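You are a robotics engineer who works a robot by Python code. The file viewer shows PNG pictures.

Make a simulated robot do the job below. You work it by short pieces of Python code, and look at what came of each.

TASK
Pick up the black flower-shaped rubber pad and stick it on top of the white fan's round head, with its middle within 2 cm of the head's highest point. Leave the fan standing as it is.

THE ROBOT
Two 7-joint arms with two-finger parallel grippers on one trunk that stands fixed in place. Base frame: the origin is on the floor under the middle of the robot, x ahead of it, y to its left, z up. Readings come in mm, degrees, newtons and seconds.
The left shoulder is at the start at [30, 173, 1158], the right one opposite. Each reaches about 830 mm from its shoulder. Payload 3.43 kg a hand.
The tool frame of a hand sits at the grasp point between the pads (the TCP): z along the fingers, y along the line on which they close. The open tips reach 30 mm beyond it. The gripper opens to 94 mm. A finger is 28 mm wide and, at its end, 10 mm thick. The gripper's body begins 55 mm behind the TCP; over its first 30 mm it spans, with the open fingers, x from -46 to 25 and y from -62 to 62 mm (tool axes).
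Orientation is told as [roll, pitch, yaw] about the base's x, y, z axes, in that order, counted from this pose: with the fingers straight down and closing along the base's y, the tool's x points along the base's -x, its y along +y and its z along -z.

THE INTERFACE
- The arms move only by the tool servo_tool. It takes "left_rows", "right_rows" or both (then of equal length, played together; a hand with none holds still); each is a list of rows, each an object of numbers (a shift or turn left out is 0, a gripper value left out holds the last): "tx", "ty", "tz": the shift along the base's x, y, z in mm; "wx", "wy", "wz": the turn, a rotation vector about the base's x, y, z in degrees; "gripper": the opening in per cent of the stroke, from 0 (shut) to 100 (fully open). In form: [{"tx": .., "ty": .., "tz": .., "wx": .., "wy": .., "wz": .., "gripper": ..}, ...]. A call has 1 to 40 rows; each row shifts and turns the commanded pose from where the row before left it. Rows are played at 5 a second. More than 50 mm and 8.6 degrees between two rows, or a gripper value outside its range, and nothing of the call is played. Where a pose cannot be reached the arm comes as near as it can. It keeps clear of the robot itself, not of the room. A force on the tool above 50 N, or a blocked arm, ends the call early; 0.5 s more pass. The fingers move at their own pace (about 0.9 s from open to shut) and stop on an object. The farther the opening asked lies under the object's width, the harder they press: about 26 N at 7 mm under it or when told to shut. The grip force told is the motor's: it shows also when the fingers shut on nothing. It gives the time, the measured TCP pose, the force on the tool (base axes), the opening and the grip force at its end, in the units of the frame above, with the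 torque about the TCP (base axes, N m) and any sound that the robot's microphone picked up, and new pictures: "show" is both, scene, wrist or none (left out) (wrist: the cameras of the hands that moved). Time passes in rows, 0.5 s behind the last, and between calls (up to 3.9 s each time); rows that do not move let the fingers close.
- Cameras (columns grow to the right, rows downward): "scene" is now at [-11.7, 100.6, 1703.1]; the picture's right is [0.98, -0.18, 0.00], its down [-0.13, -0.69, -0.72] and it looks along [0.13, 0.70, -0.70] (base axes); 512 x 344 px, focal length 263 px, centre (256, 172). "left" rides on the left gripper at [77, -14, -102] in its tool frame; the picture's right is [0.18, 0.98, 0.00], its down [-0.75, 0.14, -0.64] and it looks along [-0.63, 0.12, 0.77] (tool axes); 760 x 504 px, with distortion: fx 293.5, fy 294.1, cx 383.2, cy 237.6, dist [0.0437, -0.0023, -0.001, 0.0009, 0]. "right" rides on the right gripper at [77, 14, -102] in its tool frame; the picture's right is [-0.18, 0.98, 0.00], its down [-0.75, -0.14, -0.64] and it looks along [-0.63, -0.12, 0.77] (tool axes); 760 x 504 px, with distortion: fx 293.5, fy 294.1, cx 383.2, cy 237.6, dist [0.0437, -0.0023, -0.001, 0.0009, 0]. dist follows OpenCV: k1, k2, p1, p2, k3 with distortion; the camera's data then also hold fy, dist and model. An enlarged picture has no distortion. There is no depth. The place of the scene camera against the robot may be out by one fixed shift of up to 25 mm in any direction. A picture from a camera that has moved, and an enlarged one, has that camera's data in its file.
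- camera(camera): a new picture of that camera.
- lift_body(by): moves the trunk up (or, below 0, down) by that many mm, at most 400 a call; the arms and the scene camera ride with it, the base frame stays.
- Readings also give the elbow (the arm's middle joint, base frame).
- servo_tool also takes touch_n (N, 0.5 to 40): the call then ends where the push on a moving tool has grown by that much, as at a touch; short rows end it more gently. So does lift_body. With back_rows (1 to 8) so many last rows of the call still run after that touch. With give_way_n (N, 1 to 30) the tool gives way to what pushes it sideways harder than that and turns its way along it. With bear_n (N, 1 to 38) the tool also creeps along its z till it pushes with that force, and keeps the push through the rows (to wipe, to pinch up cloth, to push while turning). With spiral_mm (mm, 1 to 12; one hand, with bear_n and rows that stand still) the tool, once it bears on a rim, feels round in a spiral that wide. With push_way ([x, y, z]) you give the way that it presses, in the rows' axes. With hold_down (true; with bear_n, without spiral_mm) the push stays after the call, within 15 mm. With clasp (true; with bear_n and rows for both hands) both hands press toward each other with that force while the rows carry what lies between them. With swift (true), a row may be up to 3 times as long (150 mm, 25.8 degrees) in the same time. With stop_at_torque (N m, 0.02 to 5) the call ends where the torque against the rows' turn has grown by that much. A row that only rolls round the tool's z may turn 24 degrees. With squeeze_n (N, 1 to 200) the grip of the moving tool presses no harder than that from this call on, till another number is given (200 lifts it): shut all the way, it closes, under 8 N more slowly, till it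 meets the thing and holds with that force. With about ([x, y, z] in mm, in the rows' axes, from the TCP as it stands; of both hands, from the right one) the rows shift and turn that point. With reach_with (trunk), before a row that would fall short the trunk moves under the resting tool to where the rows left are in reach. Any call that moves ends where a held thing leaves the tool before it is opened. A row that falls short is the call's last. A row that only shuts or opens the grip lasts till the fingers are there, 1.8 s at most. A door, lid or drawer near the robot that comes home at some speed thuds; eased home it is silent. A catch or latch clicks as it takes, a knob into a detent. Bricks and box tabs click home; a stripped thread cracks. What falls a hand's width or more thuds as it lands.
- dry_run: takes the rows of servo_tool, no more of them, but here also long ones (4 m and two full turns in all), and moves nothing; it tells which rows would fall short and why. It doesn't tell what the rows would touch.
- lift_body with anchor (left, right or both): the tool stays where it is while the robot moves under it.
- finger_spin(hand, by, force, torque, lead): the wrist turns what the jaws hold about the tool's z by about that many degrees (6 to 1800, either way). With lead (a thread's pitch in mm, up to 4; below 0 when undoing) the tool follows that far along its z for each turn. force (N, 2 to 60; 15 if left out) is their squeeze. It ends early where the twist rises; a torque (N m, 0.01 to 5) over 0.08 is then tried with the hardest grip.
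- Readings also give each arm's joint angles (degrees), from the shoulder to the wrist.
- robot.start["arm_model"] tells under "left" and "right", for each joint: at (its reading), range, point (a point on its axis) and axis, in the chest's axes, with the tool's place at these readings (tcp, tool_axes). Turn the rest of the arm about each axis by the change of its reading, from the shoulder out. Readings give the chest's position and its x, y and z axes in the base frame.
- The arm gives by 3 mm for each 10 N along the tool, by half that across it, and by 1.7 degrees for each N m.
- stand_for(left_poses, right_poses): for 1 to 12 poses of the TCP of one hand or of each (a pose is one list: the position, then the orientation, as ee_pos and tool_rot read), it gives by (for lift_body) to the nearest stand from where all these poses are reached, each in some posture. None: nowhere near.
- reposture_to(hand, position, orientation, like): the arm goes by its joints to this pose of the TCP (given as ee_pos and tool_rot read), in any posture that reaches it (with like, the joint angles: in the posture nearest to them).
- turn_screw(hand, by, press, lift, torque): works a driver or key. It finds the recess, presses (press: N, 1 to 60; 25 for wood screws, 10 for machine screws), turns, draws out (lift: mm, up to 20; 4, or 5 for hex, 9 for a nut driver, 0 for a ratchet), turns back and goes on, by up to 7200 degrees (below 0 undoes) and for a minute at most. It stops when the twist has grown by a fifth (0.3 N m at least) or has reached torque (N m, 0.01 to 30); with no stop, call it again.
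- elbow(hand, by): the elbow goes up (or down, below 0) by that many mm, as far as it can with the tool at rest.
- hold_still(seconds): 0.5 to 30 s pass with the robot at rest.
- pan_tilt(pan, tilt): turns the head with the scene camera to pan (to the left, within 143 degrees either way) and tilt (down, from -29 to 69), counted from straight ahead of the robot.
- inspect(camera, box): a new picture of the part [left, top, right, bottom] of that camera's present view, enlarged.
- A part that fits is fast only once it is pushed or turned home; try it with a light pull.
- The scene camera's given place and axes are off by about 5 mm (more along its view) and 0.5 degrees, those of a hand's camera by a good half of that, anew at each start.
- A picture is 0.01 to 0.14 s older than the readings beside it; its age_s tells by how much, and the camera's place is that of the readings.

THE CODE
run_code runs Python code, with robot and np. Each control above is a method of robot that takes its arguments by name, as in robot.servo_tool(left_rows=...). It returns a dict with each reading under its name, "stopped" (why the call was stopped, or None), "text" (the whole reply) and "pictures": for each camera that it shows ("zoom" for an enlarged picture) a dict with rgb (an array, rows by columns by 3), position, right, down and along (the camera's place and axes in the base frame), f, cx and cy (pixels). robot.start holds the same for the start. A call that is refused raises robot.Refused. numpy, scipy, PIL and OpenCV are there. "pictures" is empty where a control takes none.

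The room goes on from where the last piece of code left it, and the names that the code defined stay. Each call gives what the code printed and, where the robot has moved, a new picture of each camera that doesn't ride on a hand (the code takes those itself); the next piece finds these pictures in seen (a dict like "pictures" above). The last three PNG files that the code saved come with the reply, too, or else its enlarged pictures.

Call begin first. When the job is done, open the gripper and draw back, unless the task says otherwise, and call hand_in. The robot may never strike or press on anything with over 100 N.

Request:
begin()

```text
The code runs in /workdir/runs/start0.
clock: 0.0
left_ee_pos: [365.2, 391.2, 1052.7]
left_tool_rot: [0.0, 0.0, 0.0]
left_wrist_force: [1.2, -0.7, -0.8]
left_wrist_torque: [0.02, -0.04, 0.02]
left_finger_gap: 94.0
left_grip_force: 0.0
left_joint angles: [20.9, 13.4, -7.1, 110.5, -21.6, 48.6, -14.4]
left_elbow: [132.1, 317.3, 1431.9]
right_ee_pos: [424.3, 71.1, 1105.2]
right_tool_rot: [0.0, -0.1, 0.0]
right_wrist_force: [0.5, -0.4, 0.7]
right_wrist_torque: [0.02, 0.01, 0.01]
right_finger_gap: 93.8
right_grip_force: 0.1
right_joint angles: [-40.2, 40.1, -6.7, 90.4, -13.7, 62.0, 42.4]
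right_elbow: [212.3, -106.7, 1422.2]
trunk travel left (down, up): [-275.0, 135.0]
chest position: [0.4, 0.4, 1157.8]
chest axes: [[1.0, 0.0, 0.0], [0.0, 1.0, 0.0], [0.0, 0.0, 1.0]]
head pan, tilt: [79.7, 44.3]
at 0 s; pictures: scene
```

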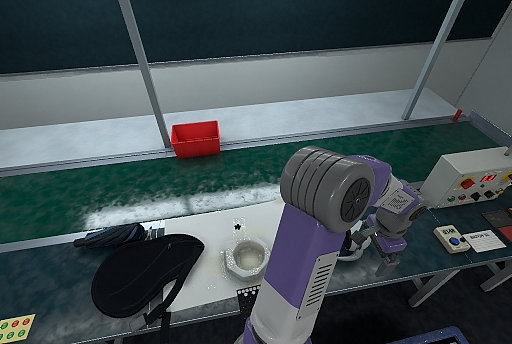

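```python
from PIL import Image
import cv2, json
def save(p, name):
    Image.fromarray(p['rgb']).save(name)
print(robot.start.keys())
print(robot.start['arm_model'])
r=robot.camera(camera='left'); L=r['pictures']['left']; save(L,'l.png'); print({k:v for k,v in L.items() if k!='rgb'})
r=robot.camera(camera='right'); R=r['pictures']['right']; save(R,'r.png')
r=robot.inspect(camera='scene', box=[190,180,410,330]); Z=r['pictures']['zoom']; save(Z,'z.png'); print({k:v for k,v in Z.items() if k!='rgb'}, Z['rgb'].shape)
```

```text
dict_keys(['stopped', 'text', 'clock', 'left_ee_pos', 'left_tool_rot', 'left_wrist_force', 'left_wrist_torque', 'left_finger_gap', 'left_grip_force', 'left_joint angles', 'left_elbow', 'right_ee_pos', 'right_tool_rot', 'right_wrist_force', 'right_wrist_torque', 'right_finger_gap', 'right_grip_force', 'right_joint angles', 'right_elbow', 'trunk travel left (down, up)', 'chest position', 'chest axes', 'head pan, tilt', 'pictures', 'arm_model'])
{'left': {'at': [20.95, 13.41, -7.05, 110.54, -21.61, 48.63, -14.37], 'range': [[-129.0, 129.0], [-84.0, 118.0], [-147.0, 147.0], [2.0, 147.0], [-164.0, 164.0], [-115.0, 115.0], [-172.0, 172.0]], 'point': [[30.0, 119.2, -148.5], [30.0, 173.4, 0.0], [51.0, 213.2, 85.6], [130.3, 318.6, 272.2], [217.4, 354.4, 234.0], [364.6, 392.1, 100.3], [364.6, 392.1, 30.3]], 'axis': [[0.0, 0.3429, 0.9394], [-0.3575, 0.8773, -0.3202], [-0.2167, -0.4115, -0.8853], [-0.4664, 0.8403, -0.2764], [-0.7271, -0.1862, 0.6608], [-0.248, 0.9687, 0.0], [-0.0001, 0.0, 1.0]], 'slides': [False, False, False, False, False, False, False], 'tcp': [364.6, 392.1, -104.7], 'tool_axes': [[-1.0, 0.0001, -0.0001], [0.0001, 1.0, 0.0], [0.0001, 0.0, -1.0]]}, 'right': {'at': [-40.18, 40.07, -6.69, 90.38, -13.71, 62.05, 42.38], 'range': [[-129.0, 129.0],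 [-84.0, 118.0], [-147.0, 147.0], [2.0, 147.0], [-164.0, 164.0], [-115.0, 115.0], [-172.0, 172.0]], 'point': [[30.0, -119.2, -148.5], [30.0, -173.4, 0.0], [77.6, -161.1, 83.3], [211.8, -111.1, 261.3], [291.6, -49.7, 247.1], [423.7, 70.8, 152.2], [423.7, 70.8, 82.2]], 'axis': [[0.0, 0.3429, -0.9394], [-0.6453, 0.7177, 0.262], [0.4918, 0.1278, 0.8613], [-0.5727, 0.7926, 0.2094], [0.6526, 0.5954, -0.4687], [-0.674, 0.7387, 0.0], [0.0, 0.0, -1.0]], 'slides': [False, False, False, False, False, False, False], 'tcp': [423.7, 70.8, -52.8], 'tool_axes': [[-1.0, 0.0, 0.0], [0.0, 1.0, 0.0], [0.0, 0.0, -1.0]]}}
{'position': array([ 286.3,  377.4, 1155.4]), 'right': array([-1.840e-01,  9.829e-01,  2.000e-04]), 'down': array([0.7537, 0.141 , 0.642 ]), 'along': array([ 0.6309,  0.1183, -0.7667]), 'f': 293.5, 'cx': 383.2, 'cy': 237.6, 'fy': 294.1, 'dist': array([ 0.0437, -0.0023, -0.001 ,  0.0009,  0.    ]), 'model': 'radial', 'age_s': 0.026}
{'position': array([ -11.7,  100.6, 1703.1]), 'right': array([ 0.9839, -0.179 ,  0.    ]), 'down': array([-0.1251, -0.6875, -0.7153]), 'along': array([ 0.128 ,  0.7038, -0.6988]), 'f': 604.1, 'cx': 155.1, 'cy': -18.3, 'age_s': 0.05} (344, 512, 3)
at 0 s; pictures: l.png, r.png, z.png
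```

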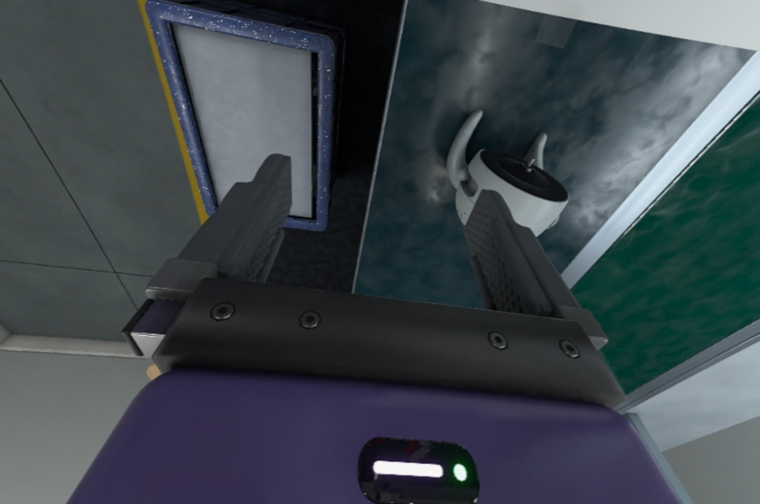

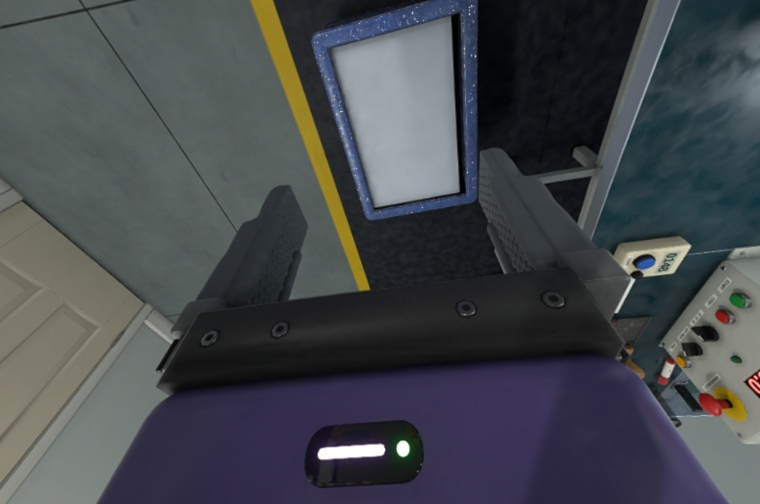

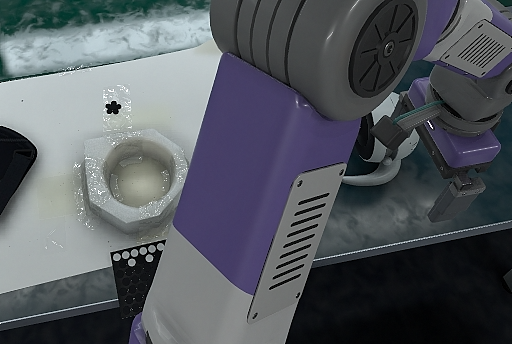

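```python
from scipy.spatial.transform import Rotation as Rot
def ray(p,u,v):
    f=p['f']; fy=p.get('fy',f)
    if 'dist' in p and p['dist'] is not None:
        K=np.array([[f,0,p['cx']],[0,fy,p['cy']],[0,0,1.]])
        x,y=cv2.undistortPoints(np.array([[[u,v]]],float),K,np.array(p['dist'],float))[0,0]
    else:
        x=(u-p['cx'])/f; y=(v-p['cy'])/fy
    d=np.array(p['along'])+x*np.array(p['right'])+y*np.array(p['down'])
    return np.array(p['position'],float), d/np.linalg.norm(d)
def onz(p,u,v,z):
    o,d=ray(p,u,v); return o+d*(z-o[2])/d[2]
def tri(rays):
    A=np.zeros((3,3));b=np.zeros(3)
    for o,d in rays:
        M=np.eye(3)-np.outer(d,d);A+=M;b+=M@o
    X=np.linalg.solve(A,b)
    return X,[round(float(np.linalg.norm((np.eye(3)-np.outer(d,d))@(X-o))),1) for o,d in rays]
def proj(p,X):
    X=np.array(X,float)-np.array(p['position'])
    c=np.array([X@np.array(p['right']),X@np.array(p['down']),X@np.array(p['along'])])
    f=p['f']; fy=p.get('fy',f)
    if 'dist' in p and p['dist'] is not None:
        K=np.array([[f,0,p['cx']],[0,fy,p['cy']],[0,0,1.]])
        return cv2.projectPoints(c[None],np.zeros(3),np.zeros(3),K,np.array(p['dist'],float))[0][0,0]
    return np.array([p['cx']+f*c[0]/c[2],p['cy']+fy*c[1]/c[2]])
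def zoom(cam,box,name):
    Z=robot.inspect(camera=cam,box=[int(b) for b in box])['pictures']['zoom']; save(Z,name); return Z
Z1=zoom('scene',[212,210,272,250],'z1.png')
Z2=zoom('left',[420,90,600,250],'z2.png')
Z3=zoom('scene',[215,235,305,330],'z3.png')
S0=robot.start['pictures']['scene']
for z in (700,750,800,850,900): print(z,onz(S0,237,227,z), onz(L,520,180,z))
```

```text
700 [ 24.85164615 778.45922652 700.        ] [491.07437613 655.30266524 700.        ]
750 [ 23.02971184 744.67100867 750.        ] [468.59146263 624.79073449 750.        ]
800 [ 21.20777753 710.88279082 800.        ] [446.10854913 594.27880375 800.        ]
850 [ 19.38584322 677.09457297 850.        ] [423.62563564 563.766873   850.        ]
900 [ 17.56390891 643.30635512 900.        ] [401.14272214 533.25494225 900.        ]
at 0 s; pictures: z1.png, z2.png, z3.png
```

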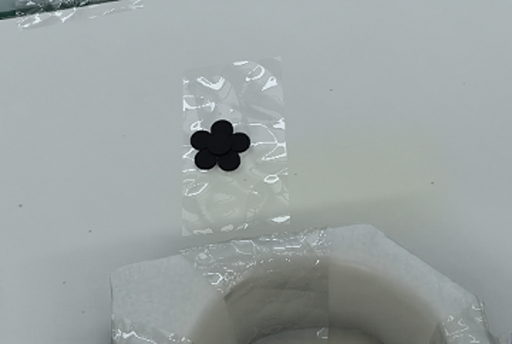

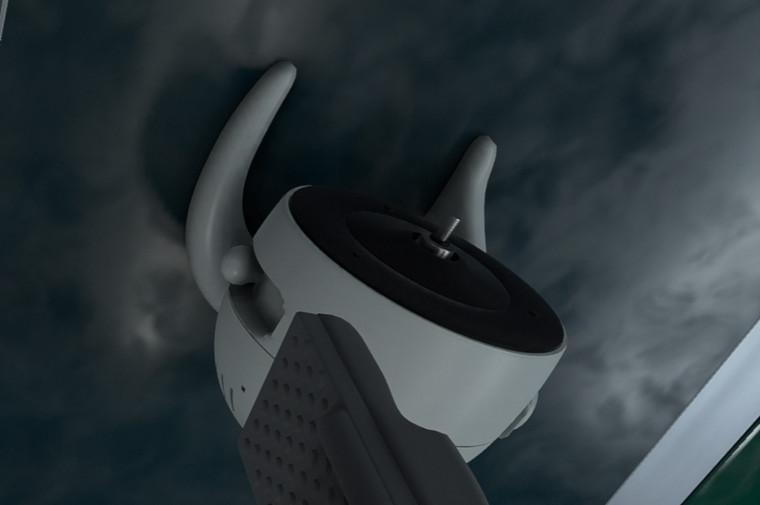

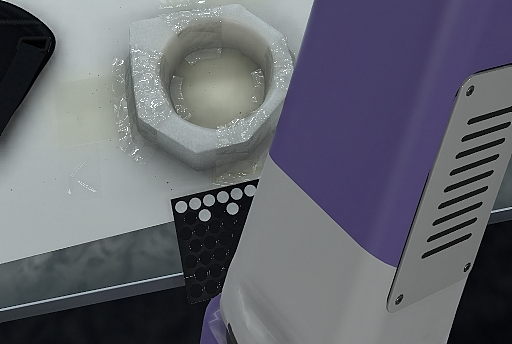

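```python
state={}
def upd(r):
    for k in r:
        if k.startswith('left_') or k.startswith('right_'): state[k]=r[k]
    return r
upd(robot.start)
R0=np.diag([-1.,1,-1])
def Rtool(rpy): return Rot.from_euler('xyz',rpy,degrees=True).as_matrix()@R0
def rpy_of(M): return Rot.from_matrix(M@R0.T).as_euler('xyz',degrees=True)
def rows_to(hand,pos=None,rpy=None,step=35,astep=7,grip=None,frm=None):
    p0=np.array(state[hand+'_ee_pos'] if frm is None else frm[0],float); r0=state[hand+'_tool_rot'] if frm is None else frm[1]
    dp=np.zeros(3) if pos is None else np.array(pos,float)-p0
    w=np.zeros(3) if rpy is None else Rot.from_matrix(Rtool(rpy)@Rtool(r0).T).as_rotvec(degrees=True)
    n=int(max(1,np.ceil(np.linalg.norm(dp)/step),np.ceil(np.linalg.norm(w)/astep)))
    rows=[dict(tx=dp[0]/n,ty=dp[1]/n,tz=dp[2]/n,wx=w[0]/n,wy=w[1]/n,wz=w[2]/n) for i in range(n)]
    rows=[{k:float(v) for k,v in r.items()} for r in rows]
    if grip is not None:
        for r in rows: r['gripper']=grip
    return rows
def brief(r,hand='left'):
    print('t',r.get('clock'),'stopped',r.get('stopped'),{k[len(hand)+1:]:r[k] for k in r if k.startswith(hand+'_')})
def go(pos=None,rpy=None,hand='left',step=35,astep=7,grip=None,**kw):
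    rows=rows_to(hand,pos,rpy,step,astep,grip)
    r=upd(robot.servo_tool(**{hand+'_rows':rows},**kw)); brief(r,hand); return r
def dry(pos=None,rpy=None,hand='left',frm=None):
    r=robot.dry_run(**{hand+'_rows':rows_to(hand,pos,rpy,frm=frm)}); print(r['text']); return r
def cam(c,name):
    p=robot.camera(camera=c)['pictures'][c]; save(p,name); return p
dry([365,391,1150]); 
go([365,391,1130])
dry([300,560,1130])
go([300,560,1130])
L1=cam('left','l1.png')
```

```text
every row is in reach
t 1.1 stopped None {'ee_pos': [364.2, 390.7, 1130.6], 'tool_rot': [0.0, 0.0, 0.0], 'wrist_force': [-0.6, -0.3, 0.4], 'wrist_torque': [0.0, 0.01, -0.02], 'finger_gap': 94.0, 'grip_force': 0.1, 'joint angles': [18.2, 6.7, -5.4, 104.5, -20.1, 62.1, -15.1], 'elbow': [98.7, 305.3, 1447.5]}
every row is in reach
t 2.8 stopped None {'ee_pos': [299.2, 560.8, 1130.5], 'tool_rot': [-0.1, 0.0, 0.0], 'wrist_force': [0.4, 0.1, 0.7], 'wrist_torque': [0.01, -0.01, -0.01], 'finger_gap': 94.0, 'grip_force': 0.0, 'joint angles': [36.2, 13.2, -15.1, 85.2, -9.9, 66.8, -47.8], 'elbow': [107.7, 344.4, 1419.7]}
at 3 s; pictures: scene, l1.png
```

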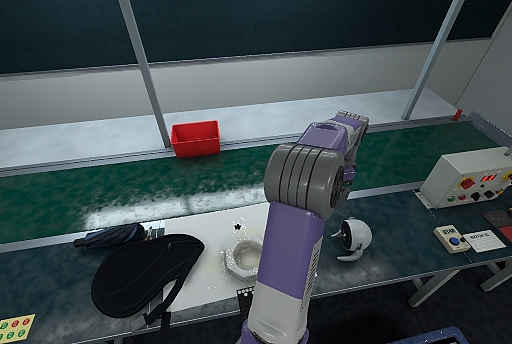

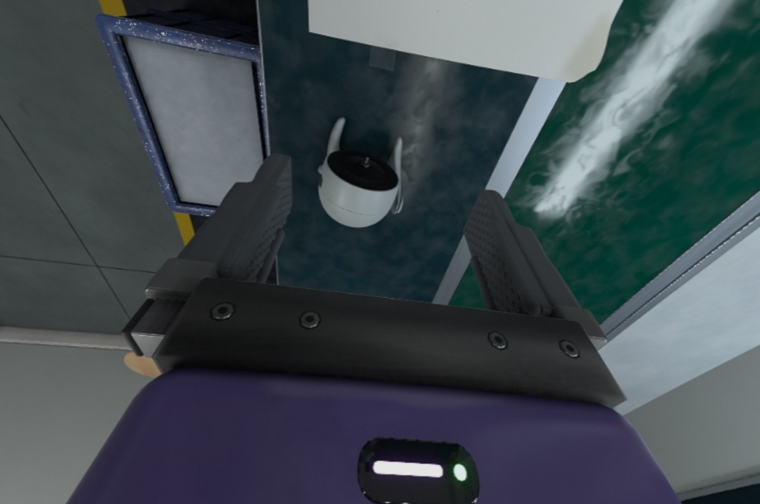

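```python
FS1=zoom('scene',[315,212,395,266],'z1.png')
FL1=zoom('left',[280,105,460,245],'z2.png')
print(FS1['rgb'].shape,FL1['rgb'].shape)
```

```text
(344, 512, 3) (505, 760, 3)
at 3 s; pictures: z1.png, z2.png
```

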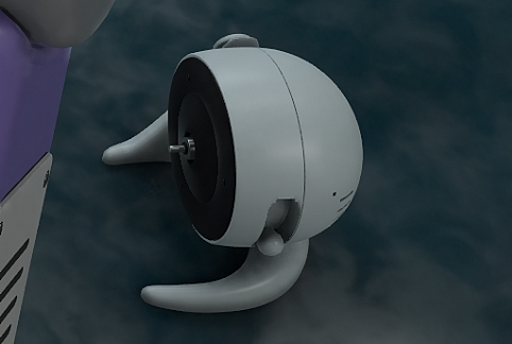

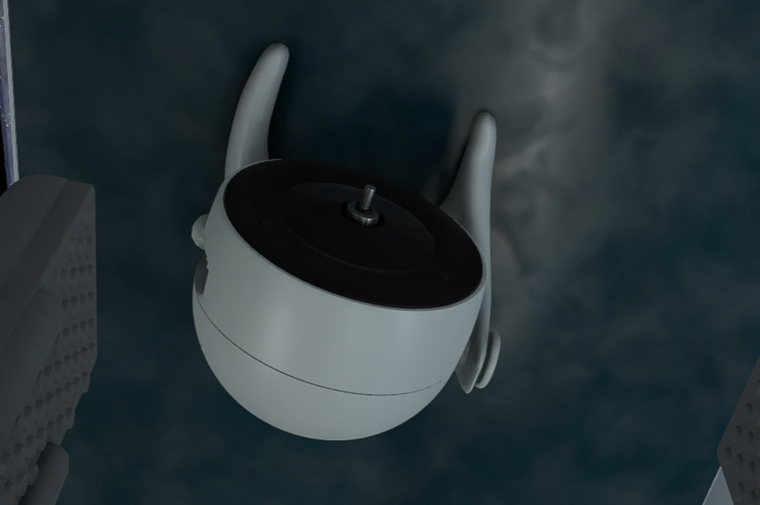

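```python
for nm,a,b,c in [('shaft',(170,149),(369,187),(456,220)),('foot1',(143,293),(280,46),(288,64)),('foot2',(104,158),(485,113),(487,139))]:
    print(nm,tri([ray(FS1,*a),ray(FL1,*b),ray(Z2,*c)]), tri([ray(FL1,*b),ray(Z2,*c)]))
```

```text
shaft (array([388.889875  , 556.25855186, 870.13187265]), [3.7, 0.8, 3.2]) (array([391.40029829, 555.75652395, 865.88565538]), [0.7, 0.7])
foot1 (array([372.76842877, 513.21678707, 788.98337769]), [3.3, 0.1, 3.3]) (array([375.58043998, 512.70062012, 781.71605412]), [0.2, 0.2])
foot2 (array([384.68676241, 601.61765619, 788.88828684]), [4.2, 1.1, 3.5]) (array([387.19076406, 601.39313291, 783.45866891]), [0.8, 0.8])
at 3 s; pictures: none, as the robot has not moved
```

```python
dry([420,450,1060],[0,0,80])
go([420,450,1080],[0,0,80])
L2=cam('left','l2.png')
```

```text
every row is in reach
t 5.5 stopped None {'ee_pos': [422.3, 450.5, 1079.4], 'tool_rot': [0.0, 0.0, 80.1], 'wrist_force': [-0.1, -0.6, -0.2], 'wrist_torque': [-0.02, 0.01, -0.02], 'finger_gap': 94.0, 'grip_force': 0.2, 'joint angles': [12.1, 23.9, -23.2, 87.9, -8.9, 59.4, 51.3], 'elbow': [183.4, 311.8, 1408.3]}
at 5 s; pictures: scene, l2.png
```

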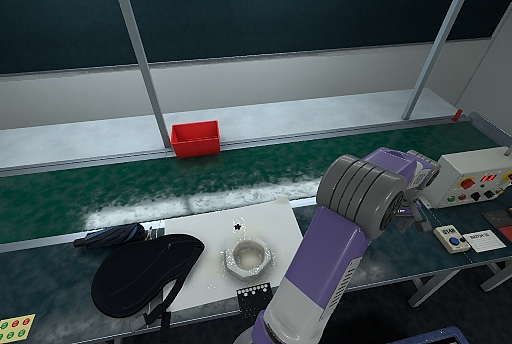

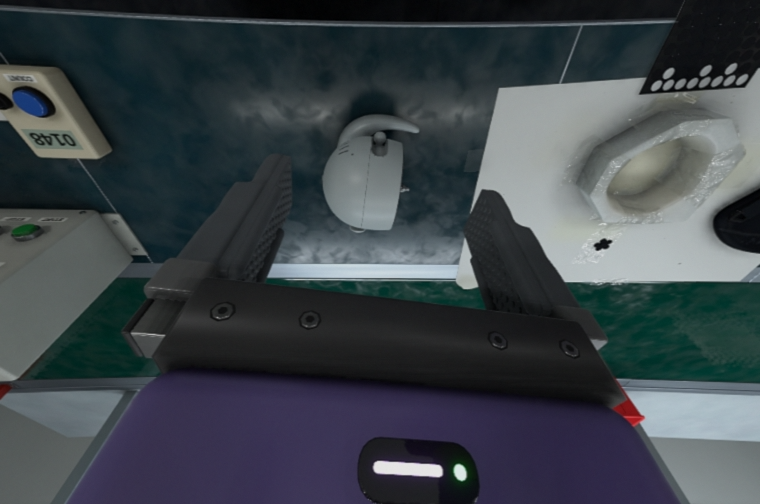

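```python
FL2=zoom('left',[280,105,460,245],'z1.png')
print(onz(L2,603,244,781), tri([ray(L2,603,244),ray(Z1,220,146)]))
# tilted pose: fingers toward +y and down
def rpy_from(yaw,tilt):
    # tilt>0: fingers lean away from the camera side (toward the yaw heading)
    M=Rot.from_euler('z',yaw,degrees=True).as_matrix()@Rot.from_euler('y',-tilt,degrees=True).as_matrix()@R0
    return rpy_of(M)
q=rpy_from(80,35); print(q, Rtool(q)[:,2])
dry([430,430,950],q)
```

```text
[ 29.9268941  716.67927147 781.        ] (array([ 24.85133294, 723.40089508, 776.79906573]), [2.4, 2.4])
[ 6.36110936e-15 -3.50000000e+01  8.00000000e+01] [ 0.0996005   0.56486252 -0.81915204]
every row is in reach
at 5 s; pictures: scene, z1.png
```

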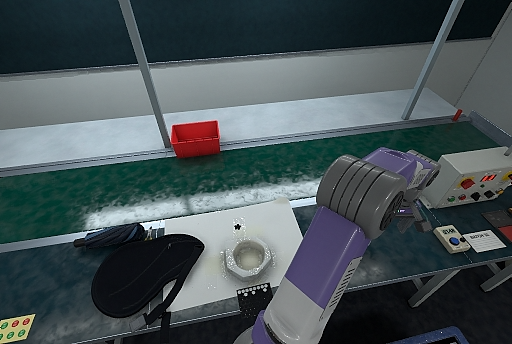

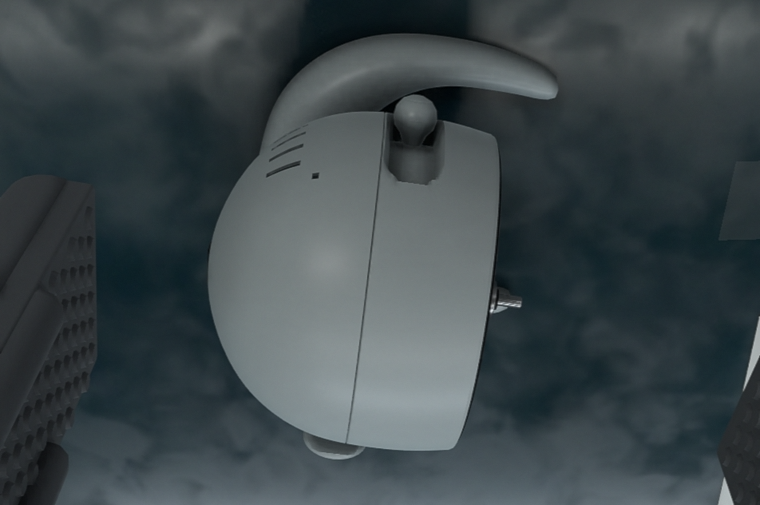

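```python
print(onz(L2,380,22,781))
dry([420,410,910],q)
go([420,410,1000],q)
go([420,410,910],q,step=25)
L3=cam('left','l3.png')
```

```text
[425.63560349 401.3456235  781.        ]
every row is in reach
t 7.1 stopped None {'ee_pos': [419.1, 411.2, 1001.0], 'tool_rot': [0.1, -35.1, 79.7], 'wrist_force': [0.1, 0.4, -0.6], 'wrist_torque': [0.03, -0.05, 0.01], 'finger_gap': 94.0, 'grip_force': 0.1, 'joint angles': [-25.0, 39.1, -53.1, 116.4, -56.7, 23.6, 114.4], 'elbow': [242.9, 192.1, 1404.1]}
t 8.3 stopped None {'ee_pos': [419.5, 408.5, 909.8], 'tool_rot': [0.4, -35.1, 80.2], 'wrist_force': [0.4, -0.5, 0.0], 'wrist_torque': [-0.02, -0.01, -0.01], 'finger_gap': 94.0, 'grip_force': 0.0, 'joint angles': [-21.8, 59.2, -56.1, 114.1, -56.2, 8.5, 126.3], 'elbow': [309.0, 150.3, 1324.4]}
at 8 s; pictures: scene, l3.png
```

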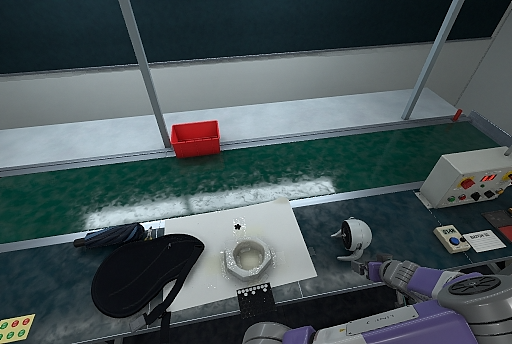

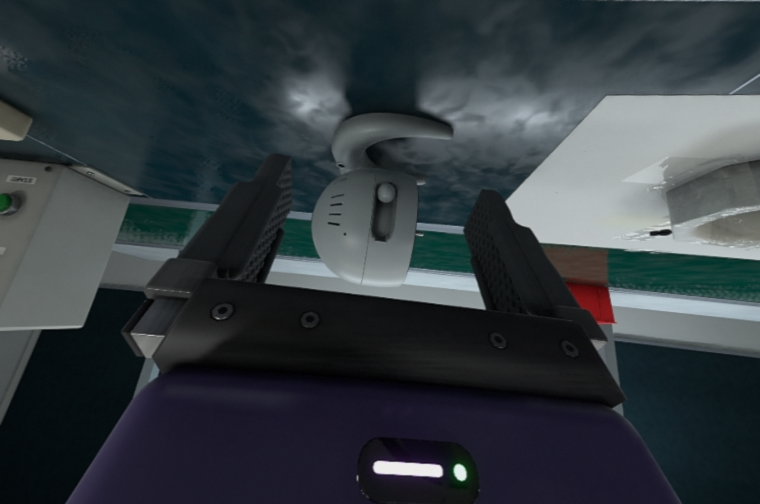

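```python
FL3=zoom('left',[250,140,490,300],'z1.png')
PL3=zoom('left',[615,205,705,265],'z2.png')
FS2=zoom('scene',[315,212,395,266],'z3.png')
```

```text
at 8 s; pictures: z1.png, z2.png, z3.png
```

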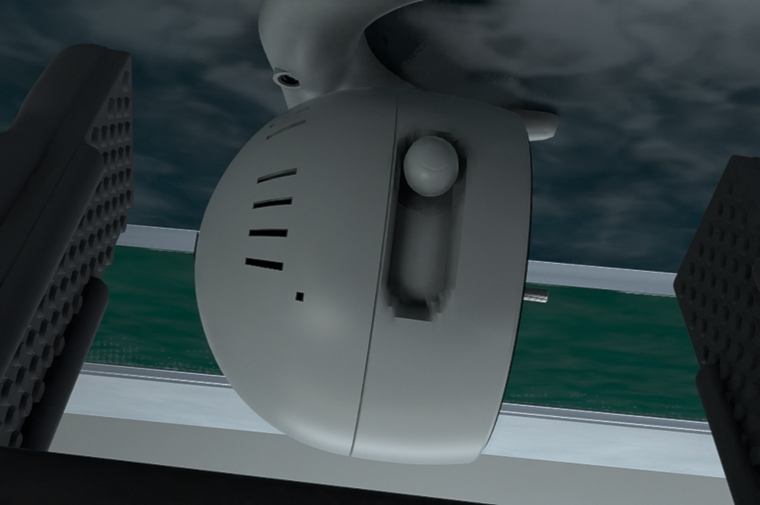

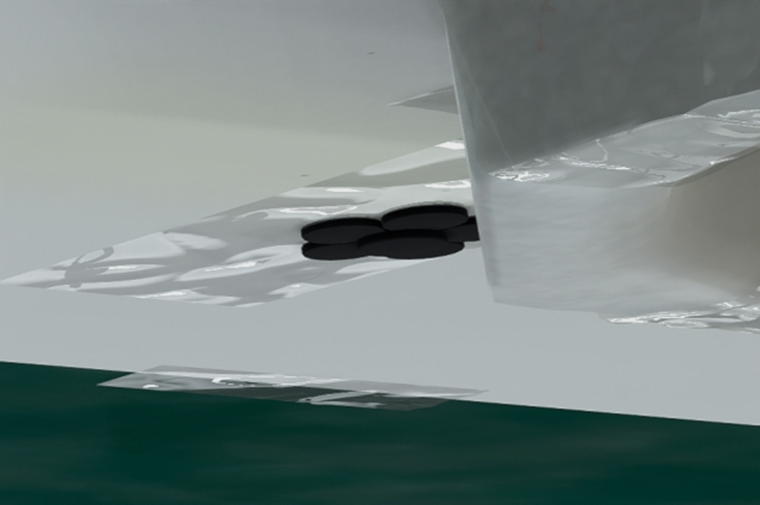

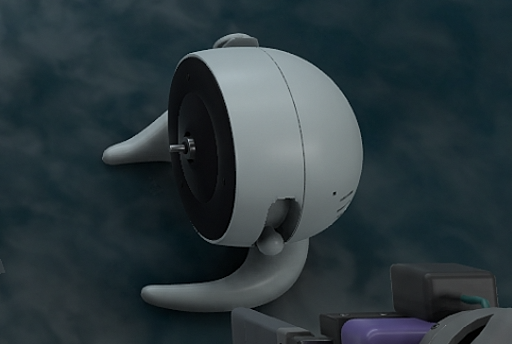

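```python
from scipy.optimize import least_squares
from scipy.ndimage import gaussian_filter, map_coordinates
def gray(p): return p['rgb'].astype(float).mean(2)
def refine(p,pts,axis,w=8):
    g=gaussian_filter(gray(p),0.8); out=[]
    for u,v in pts:
        s=np.arange(-w,w+.01,.25)
        val=map_coordinates(g,[v+s*(axis==1),u+s*(axis==0)],order=1)
        val=val-np.linspace(val[0],val[-1],len(val))
        k=s[np.argmin(val)]; out.append((u+k*(axis==0),v+k*(axis==1)))
    return out
s1=refine(FL1,[(205,314),(220,330),(260,362),(300,381),(340,391),(380,394),(420,389),(438,382)],1)
s2=refine(FL2,[(385,120),(381,160),(376,220),(368,290),(358,370),(349,432)],0)
s3=refine(FL3,[(398,105),(393,170),(385,240),(375,310),(364,390),(353,448)],0)
print(np.round(s1,1),np.round(s2,1),np.round(s3,1))
def circ(c,az,el,r,n=720):
    a=np.array([np.cos(el)*np.cos(az),np.cos(el)*np.sin(az),np.sin(el)])
    e1=np.cross([0,0,1],a);e1/=np.linalg.norm(e1);e2=np.cross(a,e1)
    t=np.linspace(0,2*np.pi,n)[:,None]
    return c+r*(np.cos(t)*e1+np.sin(t)*e2),a
def projN(p,X):
    X=X-np.array(p['position']); z=X@np.array(p['along'])
    return np.stack([p['cx']+p['f']*(X@np.array(p['right']))/z,p['cy']+p.get('fy',p['f'])*(X@np.array(p['down']))/z],1)
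def dcurve(P,q):
    A=P[:-1];B=P[1:];d=B-A;t=np.clip(((q-A)*d).sum(1)/((d*d).sum(1)+1e-9),0,1)
    return np.linalg.norm(A+t[:,None]*d-q,axis=1).min()
for nm,pts in [('shaft',[(FL1,369,187),(Z2,456,220),(FL2,522,302),(FL3,548,296)]),('dot',[(Z2,243,389),(FL2,315,176),(FL3,299,297)]),('foot1',[(FL1,280,46),(Z2,288,64),(FL2,556,88)])]:
    print(nm,tri([ray(*a) for a in pts]))
print('dot',tri([ray(FS1,334,193),ray(FL2,315,176),ray(FL3,299,297)]))
rim1=[(224,190),(232,228),(262,257),(300,282),(350,302),(400,310),(450,306),(478,288),(484,268),(470,232),(440,206),(400,185),(350,168),(300,160),(255,164)]
def res(x):
    C,a=circ(x[:3],x[3],x[4],x[5]); out=[]
    for p,s in ((FL1,s1),(FL2,s2),(FL3,s3)):
        P=projN(p,C); out+=[dcurve(P,np.array(k)) for k in s]
    return out
f=least_squares(res,[440,550,866,np.pi-0.15,0,50]); print(f.x[:3],np.degrees(f.x[3:5]),f.x[5],np.round(f.fun,1))
```

```text
[[205. 313.]
 [220. 331.]
 [260. 361.]
 [300. 379.]
 [340. 391.]
 [380. 395.]
 [420. 390.]
 [438. 382.]] [[391. 120.]
 [380. 160.]
 [374. 220.]
 [366. 290.]
 [356. 370.]
 [348. 432.]] [[397. 105.]
 [396. 170.]
 [383. 240.]
 [374. 310.]
 [362. 390.]
 [352. 448.]]
shaft (array([389.13758451, 555.08494664, 867.86261477]), [0.7, 2.3, 0.8, 2.5])
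dot (array([453.1160917 , 501.03824329, 889.81137127]), [1.7, 1.0, 1.7])
foot1 (array([374.03196969, 512.53103973, 786.18268531]), [0.5, 1.5, 1.1])
dot (array([453.46076679, 504.94732206, 888.63390685]), [2.7, 2.1, 1.4])
[439.97642693 548.56987247 870.28821827] [171.68012777   0.33756972] 53.556060434922344 [0.1 0.1 0.1 0.4 0.4 0.2 0.1 0.3 0.4 2.5 0.  1.1 0.8 0.7 0.6 3.2 1.4 0.7
 0.3 0.5]
at 8 s; pictures: none, as the robot has not moved
```

```python
Cc=f.x[:3]; _,ax=circ(Cc,f.x[3],f.x[4],1)
def edge(p,pts,axis=1,w=10):
    g=gaussian_filter(gray(p),0.8); out=[]
    for u,v in pts:
        s=np.arange(-w,w+.01,.25)
        val=map_coordinates(g,[v+s*(axis==1),u+s*(axis==0)],order=1)
        k=s[np.argmax(np.abs(np.gradient(val)))]; out.append((u+k*(axis==0),v+k*(axis==1)))
    return out
def prof(p,pts):
    for u,v in pts:
        o,d=ray(p,u,v); n=np.cross(d,ax); n/=np.linalg.norm(n)
        r=abs((o-Cc)@n); t=np.linalg.lstsq(np.stack([ax,-d],1),o-Cc,rcond=None)[0][0]
        print((u,v),'s %.1f r %.2f'%(t,r))
prof(FL3,edge(FL3,[(290,436),(310,445),(330,452),(345,455),(360,458),(375,460),(390,462),(405,463),(420,464),(435,464),(450,464),(465,463)]))
print()
prof(FL2,edge(FL2,[(260,398),(280,414),(370,447),(385,448),(400,449),(415,450),(430,450),(445,449)]))
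print()
prof(FL2,edge(FL2,[(320,120),(340,115),(360,112),(380,112),(450,123),(470,127),(485,132)]))
```

```text
(np.float64(290.0), np.float64(436.25)) s -16.7 r 46.58
(np.float64(310.0), np.float64(445.75)) s -10.7 r 48.54
(np.float64(330.0), np.float64(451.25)) s -4.9 r 49.39
(np.float64(345.0), np.float64(455.5)) s -0.5 r 50.06
(np.float64(360.0), np.float64(457.5)) s 3.8 r 50.11
(np.float64(375.0), np.float64(459.25)) s 8.1 r 50.08
(np.float64(390.0), np.float64(461.5)) s 12.5 r 50.20
(np.float64(405.0), np.float64(463.25)) s 16.9 r 50.17
(np.float64(420.0), np.float64(463.25)) s 21.2 r 49.66
(np.float64(435.0), np.float64(464.25)) s 25.5 r 49.42
(np.float64(450.0), np.float64(463.5)) s 29.9 r 48.69
(np.float64(465.0), np.float64(462.25)) s 34.2 r 47.81

(np.float64(260.0), np.float64(401.25)) s -30.5 r 42.43
(np.float64(280.0), np.float64(417.25)) s -23.4 r 46.80
(np.float64(370.0), np.float64(446.5)) s 7.1 r 52.63
(np.float64(385.0), np.float64(448.25)) s 12.1 r 52.58
(np.float64(400.0), np.float64(449.25)) s 17.1 r 52.29
(np.float64(415.0), np.float64(450.75)) s 22.1 r 52.16
(np.float64(430.0), np.float64(450.25)) s 27.1 r 51.37
(np.float64(445.0), np.float64(449.5)) s 32.0 r 50.49

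(np.float64(320.0), np.float64(117.25)) s -21.7 r 49.67
(np.float64(340.0), np.float64(113.5)) s -15.7 r 51.69
(np.float64(360.0), np.float64(111.5)) s -9.6 r 53.19
(np.float64(380.0), np.float64(111.25)) s -3.4 r 54.18
(np.float64(450.0), np.float64(121.5)) s 18.8 r 54.40
(np.float64(470.0), np.float64(126.25)) s 25.3 r 53.92
(np.float64(485.0), np.float64(131.25)) s 30.2 r 53.13
at 8 s; pictures: none, as the robot has not moved
```

```python
go([420,410,1040],rpy_from(80,15))
dry([25,690,980],[0,0,90])
dry([25,720,812],[0,0,90])
go([200,560,1040],[0,0,90])
go([25,690,980],[0,0,90])
L4=cam('left','l4.png')
```

```text
t 9.5 stopped None {'ee_pos': [420.8, 409.2, 1039.7], 'tool_rot': [-0.4, -14.7, 79.8], 'wrist_force': [-0.4, 0.4, 0.5], 'wrist_torque': [0.0, -0.02, 0.0], 'finger_gap': 94.0, 'grip_force': 0.1, 'joint angles': [1.3, 22.5, -24.7, 105.9, -32.8, 41.0, 79.1], 'elbow': [185.1, 290.9, 1418.0]}
every row is in reach
every row is in reach
t 11.7 stopped None {'ee_pos': [199.4, 562.0, 1039.2], 'tool_rot': [0.0, -0.1, 90.2], 'wrist_force': [0.2, 0.1, 0.0], 'wrist_torque': [0.07, 0.02, -0.01], 'finger_gap': 94.0, 'grip_force': 0.0, 'joint angles': [37.5, 11.5, -29.4, 105.4, -3.5, 46.2, 26.7], 'elbow': [93.9, 348.7, 1424.2]}
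t 13.6 stopped None {'ee_pos': [24.0, 689.9, 980.5], 'tool_rot': [-0.1, 0.0, 90.2], 'wrist_force': [0.5, 0.0, 0.4], 'wrist_torque': [0.01, -0.03, 0.03], 'finger_gap': 94.0, 'grip_force': 0.0, 'joint angles': [72.6, 30.1, -27.0, 81.3, 18.7, 52.3, -12.9], 'elbow': [69.5, 440.2, 1339.0]}
at 14 s; pictures: scene, l4.png
```

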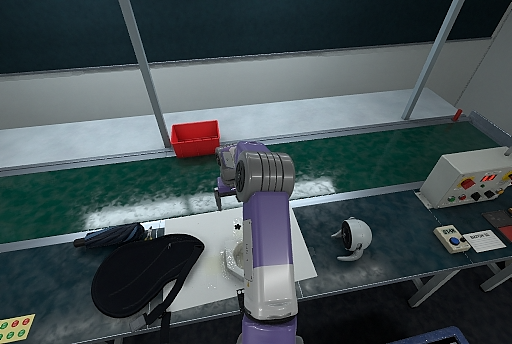

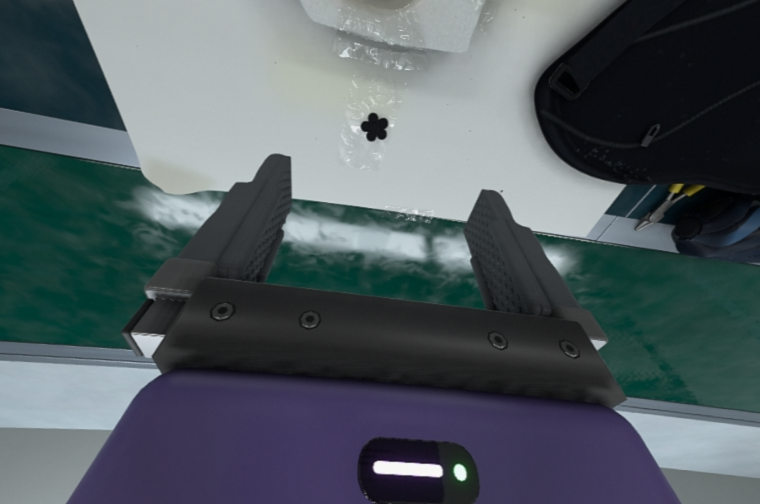

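```python
PL4=zoom('left',[330,95,420,155],'z1.png')
print(onz(L4,374,126,784), onz(L4,400,48,825),onz(L4,380,66,782))
go([25,722,880],[0,0,90],step=25)
L5=cam('left','l5.png')
c=proj(L5,onz(L4,374,126,784)); print(c)
PL5=zoom('left',[c[0]-60,c[1]-40,c[0]+60,c[1]+40],'z2.png')
```

```text
[ 29.17454189 716.32861972 784.        ] [ 21.03237231 643.85773457 825.        ] [ 32.49510924 665.12886181 782.        ]
t 15.0 stopped None {'ee_pos': [25.5, 720.6, 879.7], 'tool_rot': [0.0, 0.3, 89.8], 'wrist_force': [0.0, -0.4, 0.7], 'wrist_torque': [0.0, -0.02, -0.03], 'finger_gap': 94.0, 'grip_force': 0.1, 'joint angles': [77.8, 46.7, -23.4, 68.3, 23.0, 49.1, -14.0], 'elbow': [69.6, 479.0, 1252.9]}
[377.65836733 132.35086643]
at 15 s; pictures: scene, z1.png, l5.png, z2.png
```

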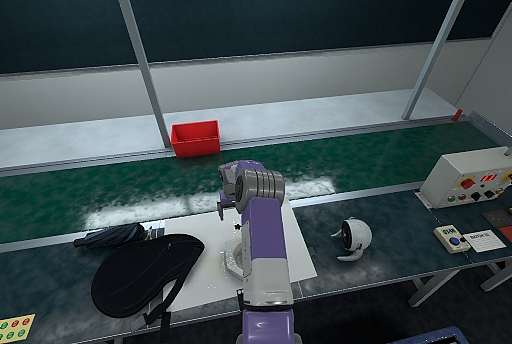

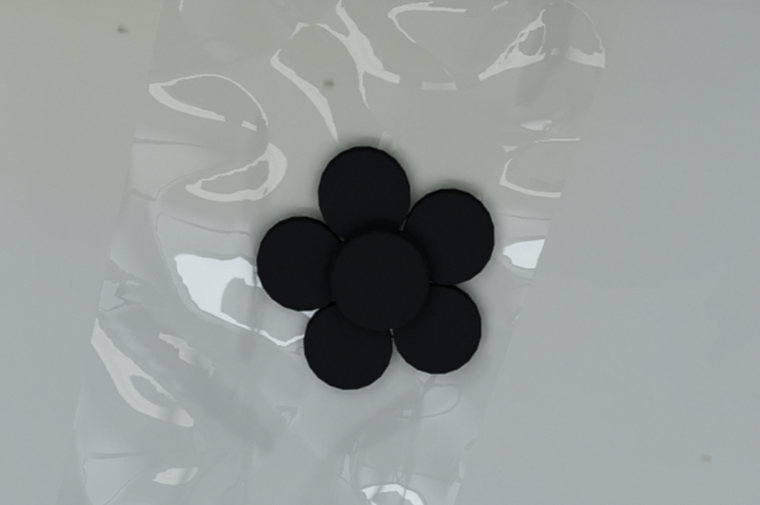

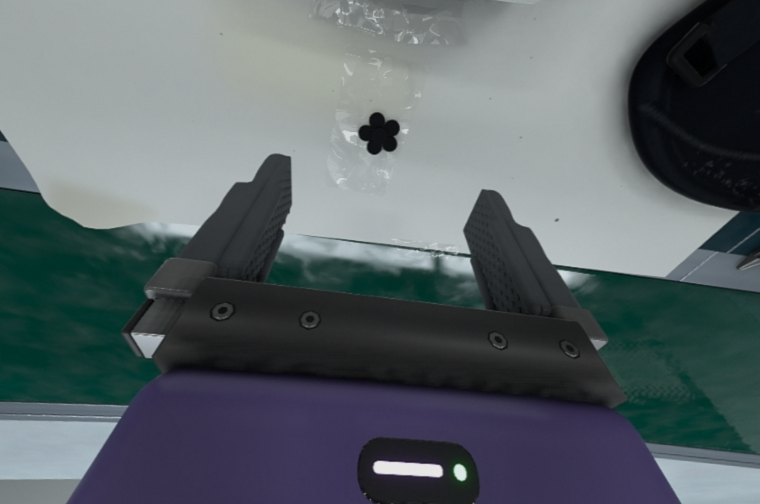

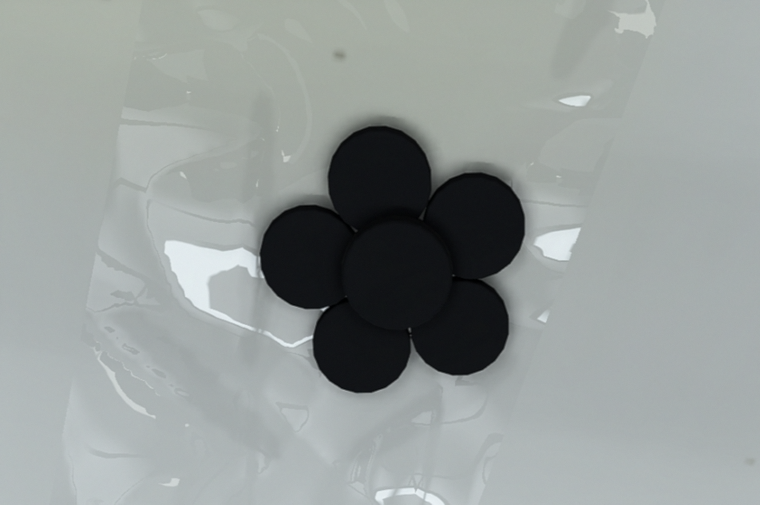

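```python
pet5=[(379,180),(475,226),(460,327),(362,344),(311,258)]
pet4=[(364,195),(449,237),(437,329),(348,345),(302,264)]
for a,b in zip(pet5,pet4): print(tri([ray(PL5,*a),ray(PL4,*b)]))
print('with side', tri([ray(PL5,397,274),ray(PL4,380,281),ray(PL3,411,245)]))
P=np.array([onz(PL5,*a,785) for a in pet5]); pc=P.mean(0); print(pc)
for p in P: print(np.round(p-pc,1), np.linalg.norm(p-pc), np.degrees(np.arctan2(*(p-pc)[1::-1])))
print(np.linalg.norm(onz(PL5,328,180,785)-onz(PL5,431,180,785)))
# thickness from the side view
D=np.linalg.norm(pc-PL3['position']); print('mm/px',D/PL3['f'])
im=PL3['rgb'][180:280,280:500].astype(float); im=np.clip(im*5,0,255).astype(np.uint8)
Image.fromarray(im).resize((880,400),Image.BICUBIC).save('z1.png')
print(np.dot(pc-PL3['position'],PL3['along'])/PL3['f'])
```

```text
(array([ 31.66419598, 703.50153322, 801.22286372]), [0.1, 0.1])
(array([ 21.24740152, 708.43932488, 794.47374596]), [0.2, 0.2])
(array([ 20.17293871, 721.38545453, 788.1791721 ]), [0.2, 0.2])
(array([ 29.93967183, 727.98880857, 781.22279158]), [0.3, 0.3])
(array([ 36.93010644, 718.60123748, 783.44704786]), [0.2, 0.2])
with side (array([ 27.33840499, 717.890349  , 784.88612399]), [0.2, 0.7, 0.8])
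[ 27.53347996 717.37325319 785.        ]
[ 3.5 -8.7  0. ] 9.364573615603433 -68.31078673926488
[-7.2 -5.9  0. ] 9.29452637223994 -140.86072329918716
[-7.8  5.1  0. ] 9.307070945258102 146.77605619785592
[2.4 8.9 0. ] 9.206975805048812 75.20478518892207
[9.2 0.6 0. ] 9.200135766313537 3.5344639903678696
10.611184036238548
mm/px 0.236217257999929
0.17402005379067398
at 15 s; pictures: z1.png
```

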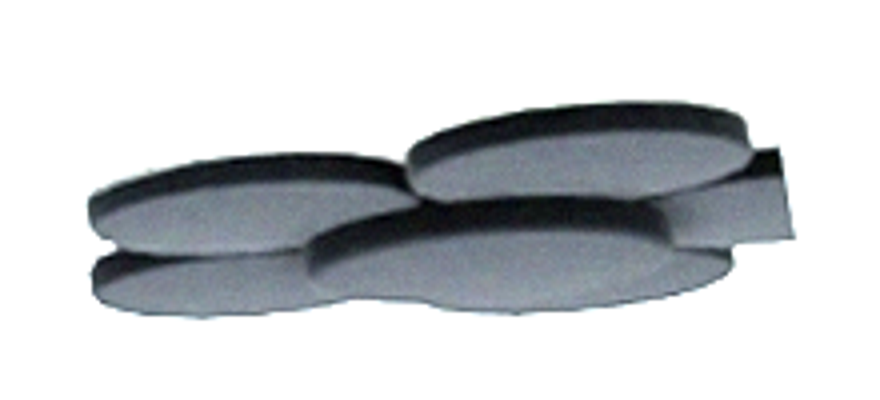

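```python
def toolpt(v,hand='left'): return np.array(state[hand+'_ee_pos'])+Rtool(state[hand+'_tool_rot'])@np.array(v,float)
go([28.4,717.4,840],[0,0,93.5],step=15,grip=48)
r=upd(robot.hold_still(seconds=0.6)); brief(r)
L6=cam('left','l6.png')
PL6=zoom('left',[290,100,480,226],'z1.png')
im=np.clip((PL6['rgb']/255.)**0.6*255,0,255).astype(np.uint8).copy()
g=state['left_finger_gap']/2
for x in (-14,-7,0,7,14):
    for y in (-g,g):
        u=proj(PL6,toolpt([x,y,30])); cv2.circle(im,(int(u[0]),int(u[1])),3,(255,0,0),-1)
u=proj(PL6,pc); cv2.circle(im,(int(u[0]),int(u[1])),3,(0,255,0),-1)
Image.fromarray(im).save('z1.png')
```

```text
t 16.1 stopped None {'ee_pos': [28.4, 717.6, 840.5], 'tool_rot': [0.0, -0.1, 93.4], 'wrist_force': [-0.9, -0.7, 0.4], 'wrist_torque': [-0.01, 0.01, -0.01], 'finger_gap': 45.3, 'grip_force': 0.1, 'joint angles': [78.0, 51.2, -22.8, 67.5, 25.0, 45.2, -11.1], 'elbow': [73.5, 484.5, 1233.5]}
t 16.7 stopped None {'ee_pos': [28.5, 717.6, 840.5], 'tool_rot': [0.0, -0.1, 93.4], 'wrist_force': [-0.5, -0.9, 0.2], 'mean force': [-0.18, 0.16, -0.29], 'wrist_torque': [0.02, 0.0, -0.03], 'finger_gap': 45.3, 'grip_force': 0.0, 'joint angles': [78.0, 51.2, -22.8, 67.6, 25.0, 45.2, -11.1], 'elbow': [73.5, 484.5, 1233.5]}
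at 17 s; pictures: scene, l6.png, z1.png
```

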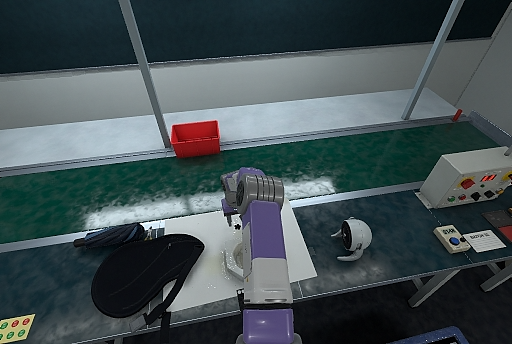

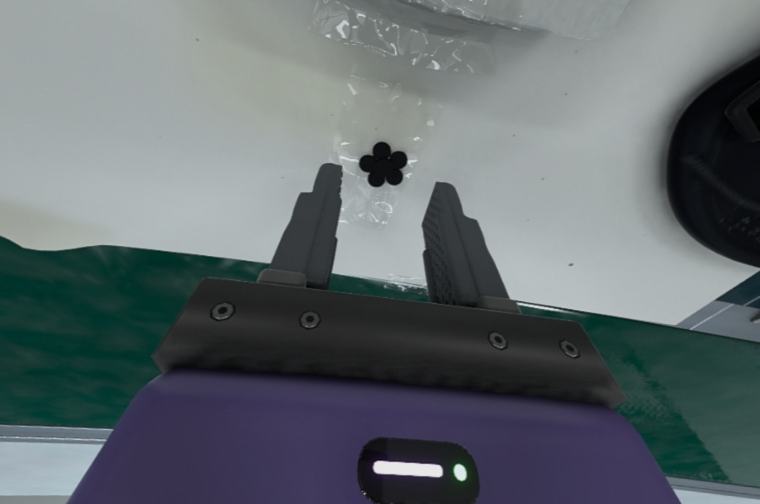

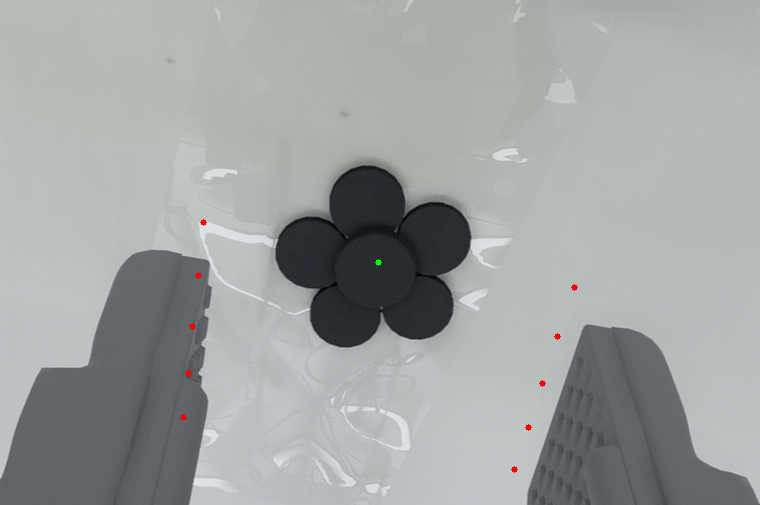

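```python
go([30.4,717.4,822],[0,0,93.5],step=10)
r=upd(robot.servo_tool(left_rows=[{'tz':-1.0}]*18,touch_n=2.5)); brief(r); print(r['text'])
r=upd(robot.hold_still(seconds=0.8)); brief(r)
PL7=zoom('left',[310,140,470,246],'z1.png')
```

```text
t 17.5 stopped None {'ee_pos': [29.7, 719.0, 822.3], 'tool_rot': [0.0, 0.0, 93.4], 'wrist_force': [0.1, 0.4, 1.0], 'wrist_torque': [0.0, -0.04, 0.0], 'finger_gap': 45.3, 'grip_force': 0.0, 'joint angles': [78.4, 53.8, -22.3, 65.7, 25.4, 44.4, -10.9], 'elbow': [75.0, 486.6, 1217.0]}
t 20.8 stopped stopped in row 14 (left hand): the force on the tool changed by as much as was asked; the commanded pose now lies on the row's line, as far along as the tool got {'ee_pos': [31.2, 719.8, 810.9], 'tool_rot': [0.0, 0.0, 93.4], 'wrist_force': [0.5, -0.5, 0.9], 'wrist_torque': [0.02, 0.0, -0.02], 'finger_gap': 45.3, 'grip_force': 0.1, 'joint angles': [78.8, 55.4, -22.0, 64.5, 25.6, 43.9, -10.8], 'elbow': [74.9, 491.9, 1209.4]}
clock: 20.8
left_ee_pos: [31.2, 719.8, 810.9]
left_tool_rot: [0.0, 0.0, 93.4]
left_wrist_force: [0.5, -0.5, 0.9]
left_wrist_torque: [0.02, 0.0, -0.02]
left_finger_gap: 45.3
left_grip_force: 0.1
left_joint angles: [78.8, 55.4, -22.0, 64.5, 25.6, 43.9, -10.8]
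left_elbow: [74.9, 491.9, 1209.4]
right_ee_pos: [424.3, 71.0, 1105.2]
right_tool_rot: [0.0, -0.1, 0.0]
right_wrist_force: [-0.7, 0.2, -0.3]
right_wrist_torque: [0.0, 0.02, 0.0]
right_finger_gap: 93.8
right_grip_force: 0.0
right_joint angles: [-40.2, 40.0, -6.7, 90.3, -13.7, 62.1, 42.4]
right_elbow: [212.3, -106.7, 1422.2]
left joints allow a turn about the tool's z of: [200.0, -200.0]
trunk travel left (down, up): [-275.0, 135.0]
chest position: [0.4, 0.3, 1157.3]
chest axes: [[1.0, 0.0, 0.0], [0.0, 1.0, 0.0001], [0.0, -0.0001, 1.0]]
head pan, tilt: [79.7, 44.3]
stopped in row 14 (left hand): the force on the tool changed by as much as was asked; the commanded pose now lies on the row's line, as far along as the tool got
t 21.6 stopped None {'ee_pos': [31.2, 719.9, 810.9], 'tool_rot': [0.0, -0.1, 93.4], 'wrist_force': [-0.8, 0.4, -1.0], 'mean force': [0.16, -0.41, -0.11], 'wrist_torque': [0.0, 0.01, 0.0], 'finger_gap': 45.3, 'grip_force': 0.1, 'joint angles': [78.8, 55.4, -22.0, 64.5, 25.6, 43.9, -10.8], 'elbow': [74.9, 491.9, 1209.4]}
at 22 s; pictures: scene, z1.png
```

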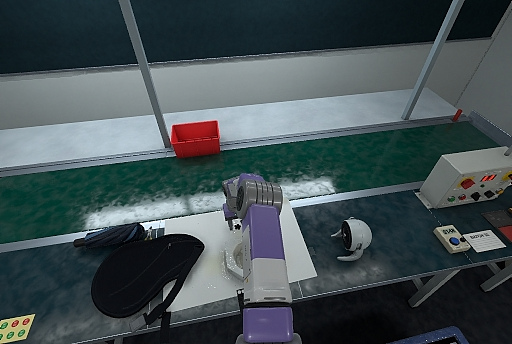

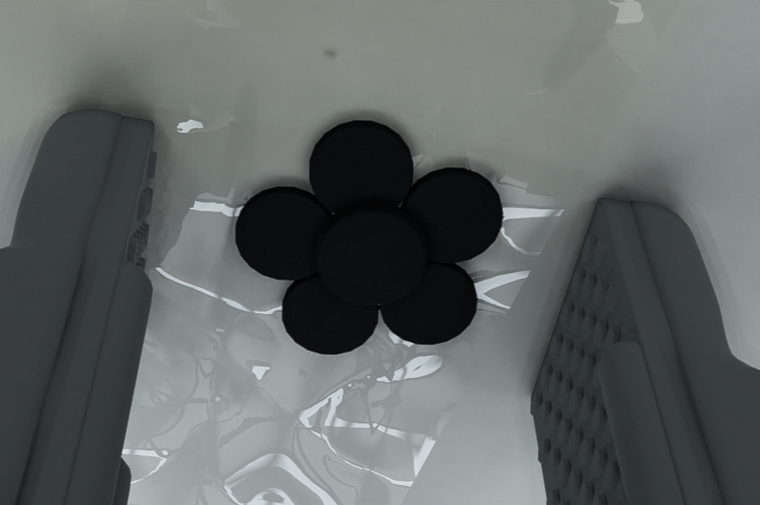

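```python
def intool(X): return Rtool(state['left_tool_rot']).T@(np.array(X)-np.array(state['left_ee_pos']))
for nm,uv in [('Lnear',(153,122)),('Rnear',(598,198)),('Rfar',(532,400)),('Lfar',(140,266))]:
    print(nm,np.round(intool(onz(PL7,*uv,781)),1))
pet7=[(361,169),(451,215),(429,303),(331,313),(286,233)]
P=np.array([intool(onz(PL7,*a,782.5)) for a in pet7]); print(np.round(P,1),P.mean(0))
print(tri([ray(PL7,372,258),ray(PL5,397,274),ray(PL4,380,281),ray(PL3,411,245)]))
im=np.clip((PL7['rgb']/255.)**0.5*255,0,255).astype(np.uint8); Image.fromarray(im).save('z1.png')
Zs=zoom('scene',[212,200,272,240],'z2.png')
```

```text
Lnear [ 12.8 -21.7  29.9]
Rnear [12.7 25.7 29.9]
Rfar [-14.8  26.   29.9]
Lfar [ -4.7 -21.5  29.9]
[[12.2  0.1 28.4]
 [ 8.7 10.5 28.4]
 [-2.6 10.6 28.4]
 [-6.   0.2 28.4]
 [ 3.3 -6.4 28.4]] [ 3.11712435  2.99639204 28.39460284]
(array([ 27.64546532, 717.564051  , 784.7228721 ]), [1.1, 0.5, 0.9, 0.8])
at 22 s; pictures: z1.png, z2.png
```

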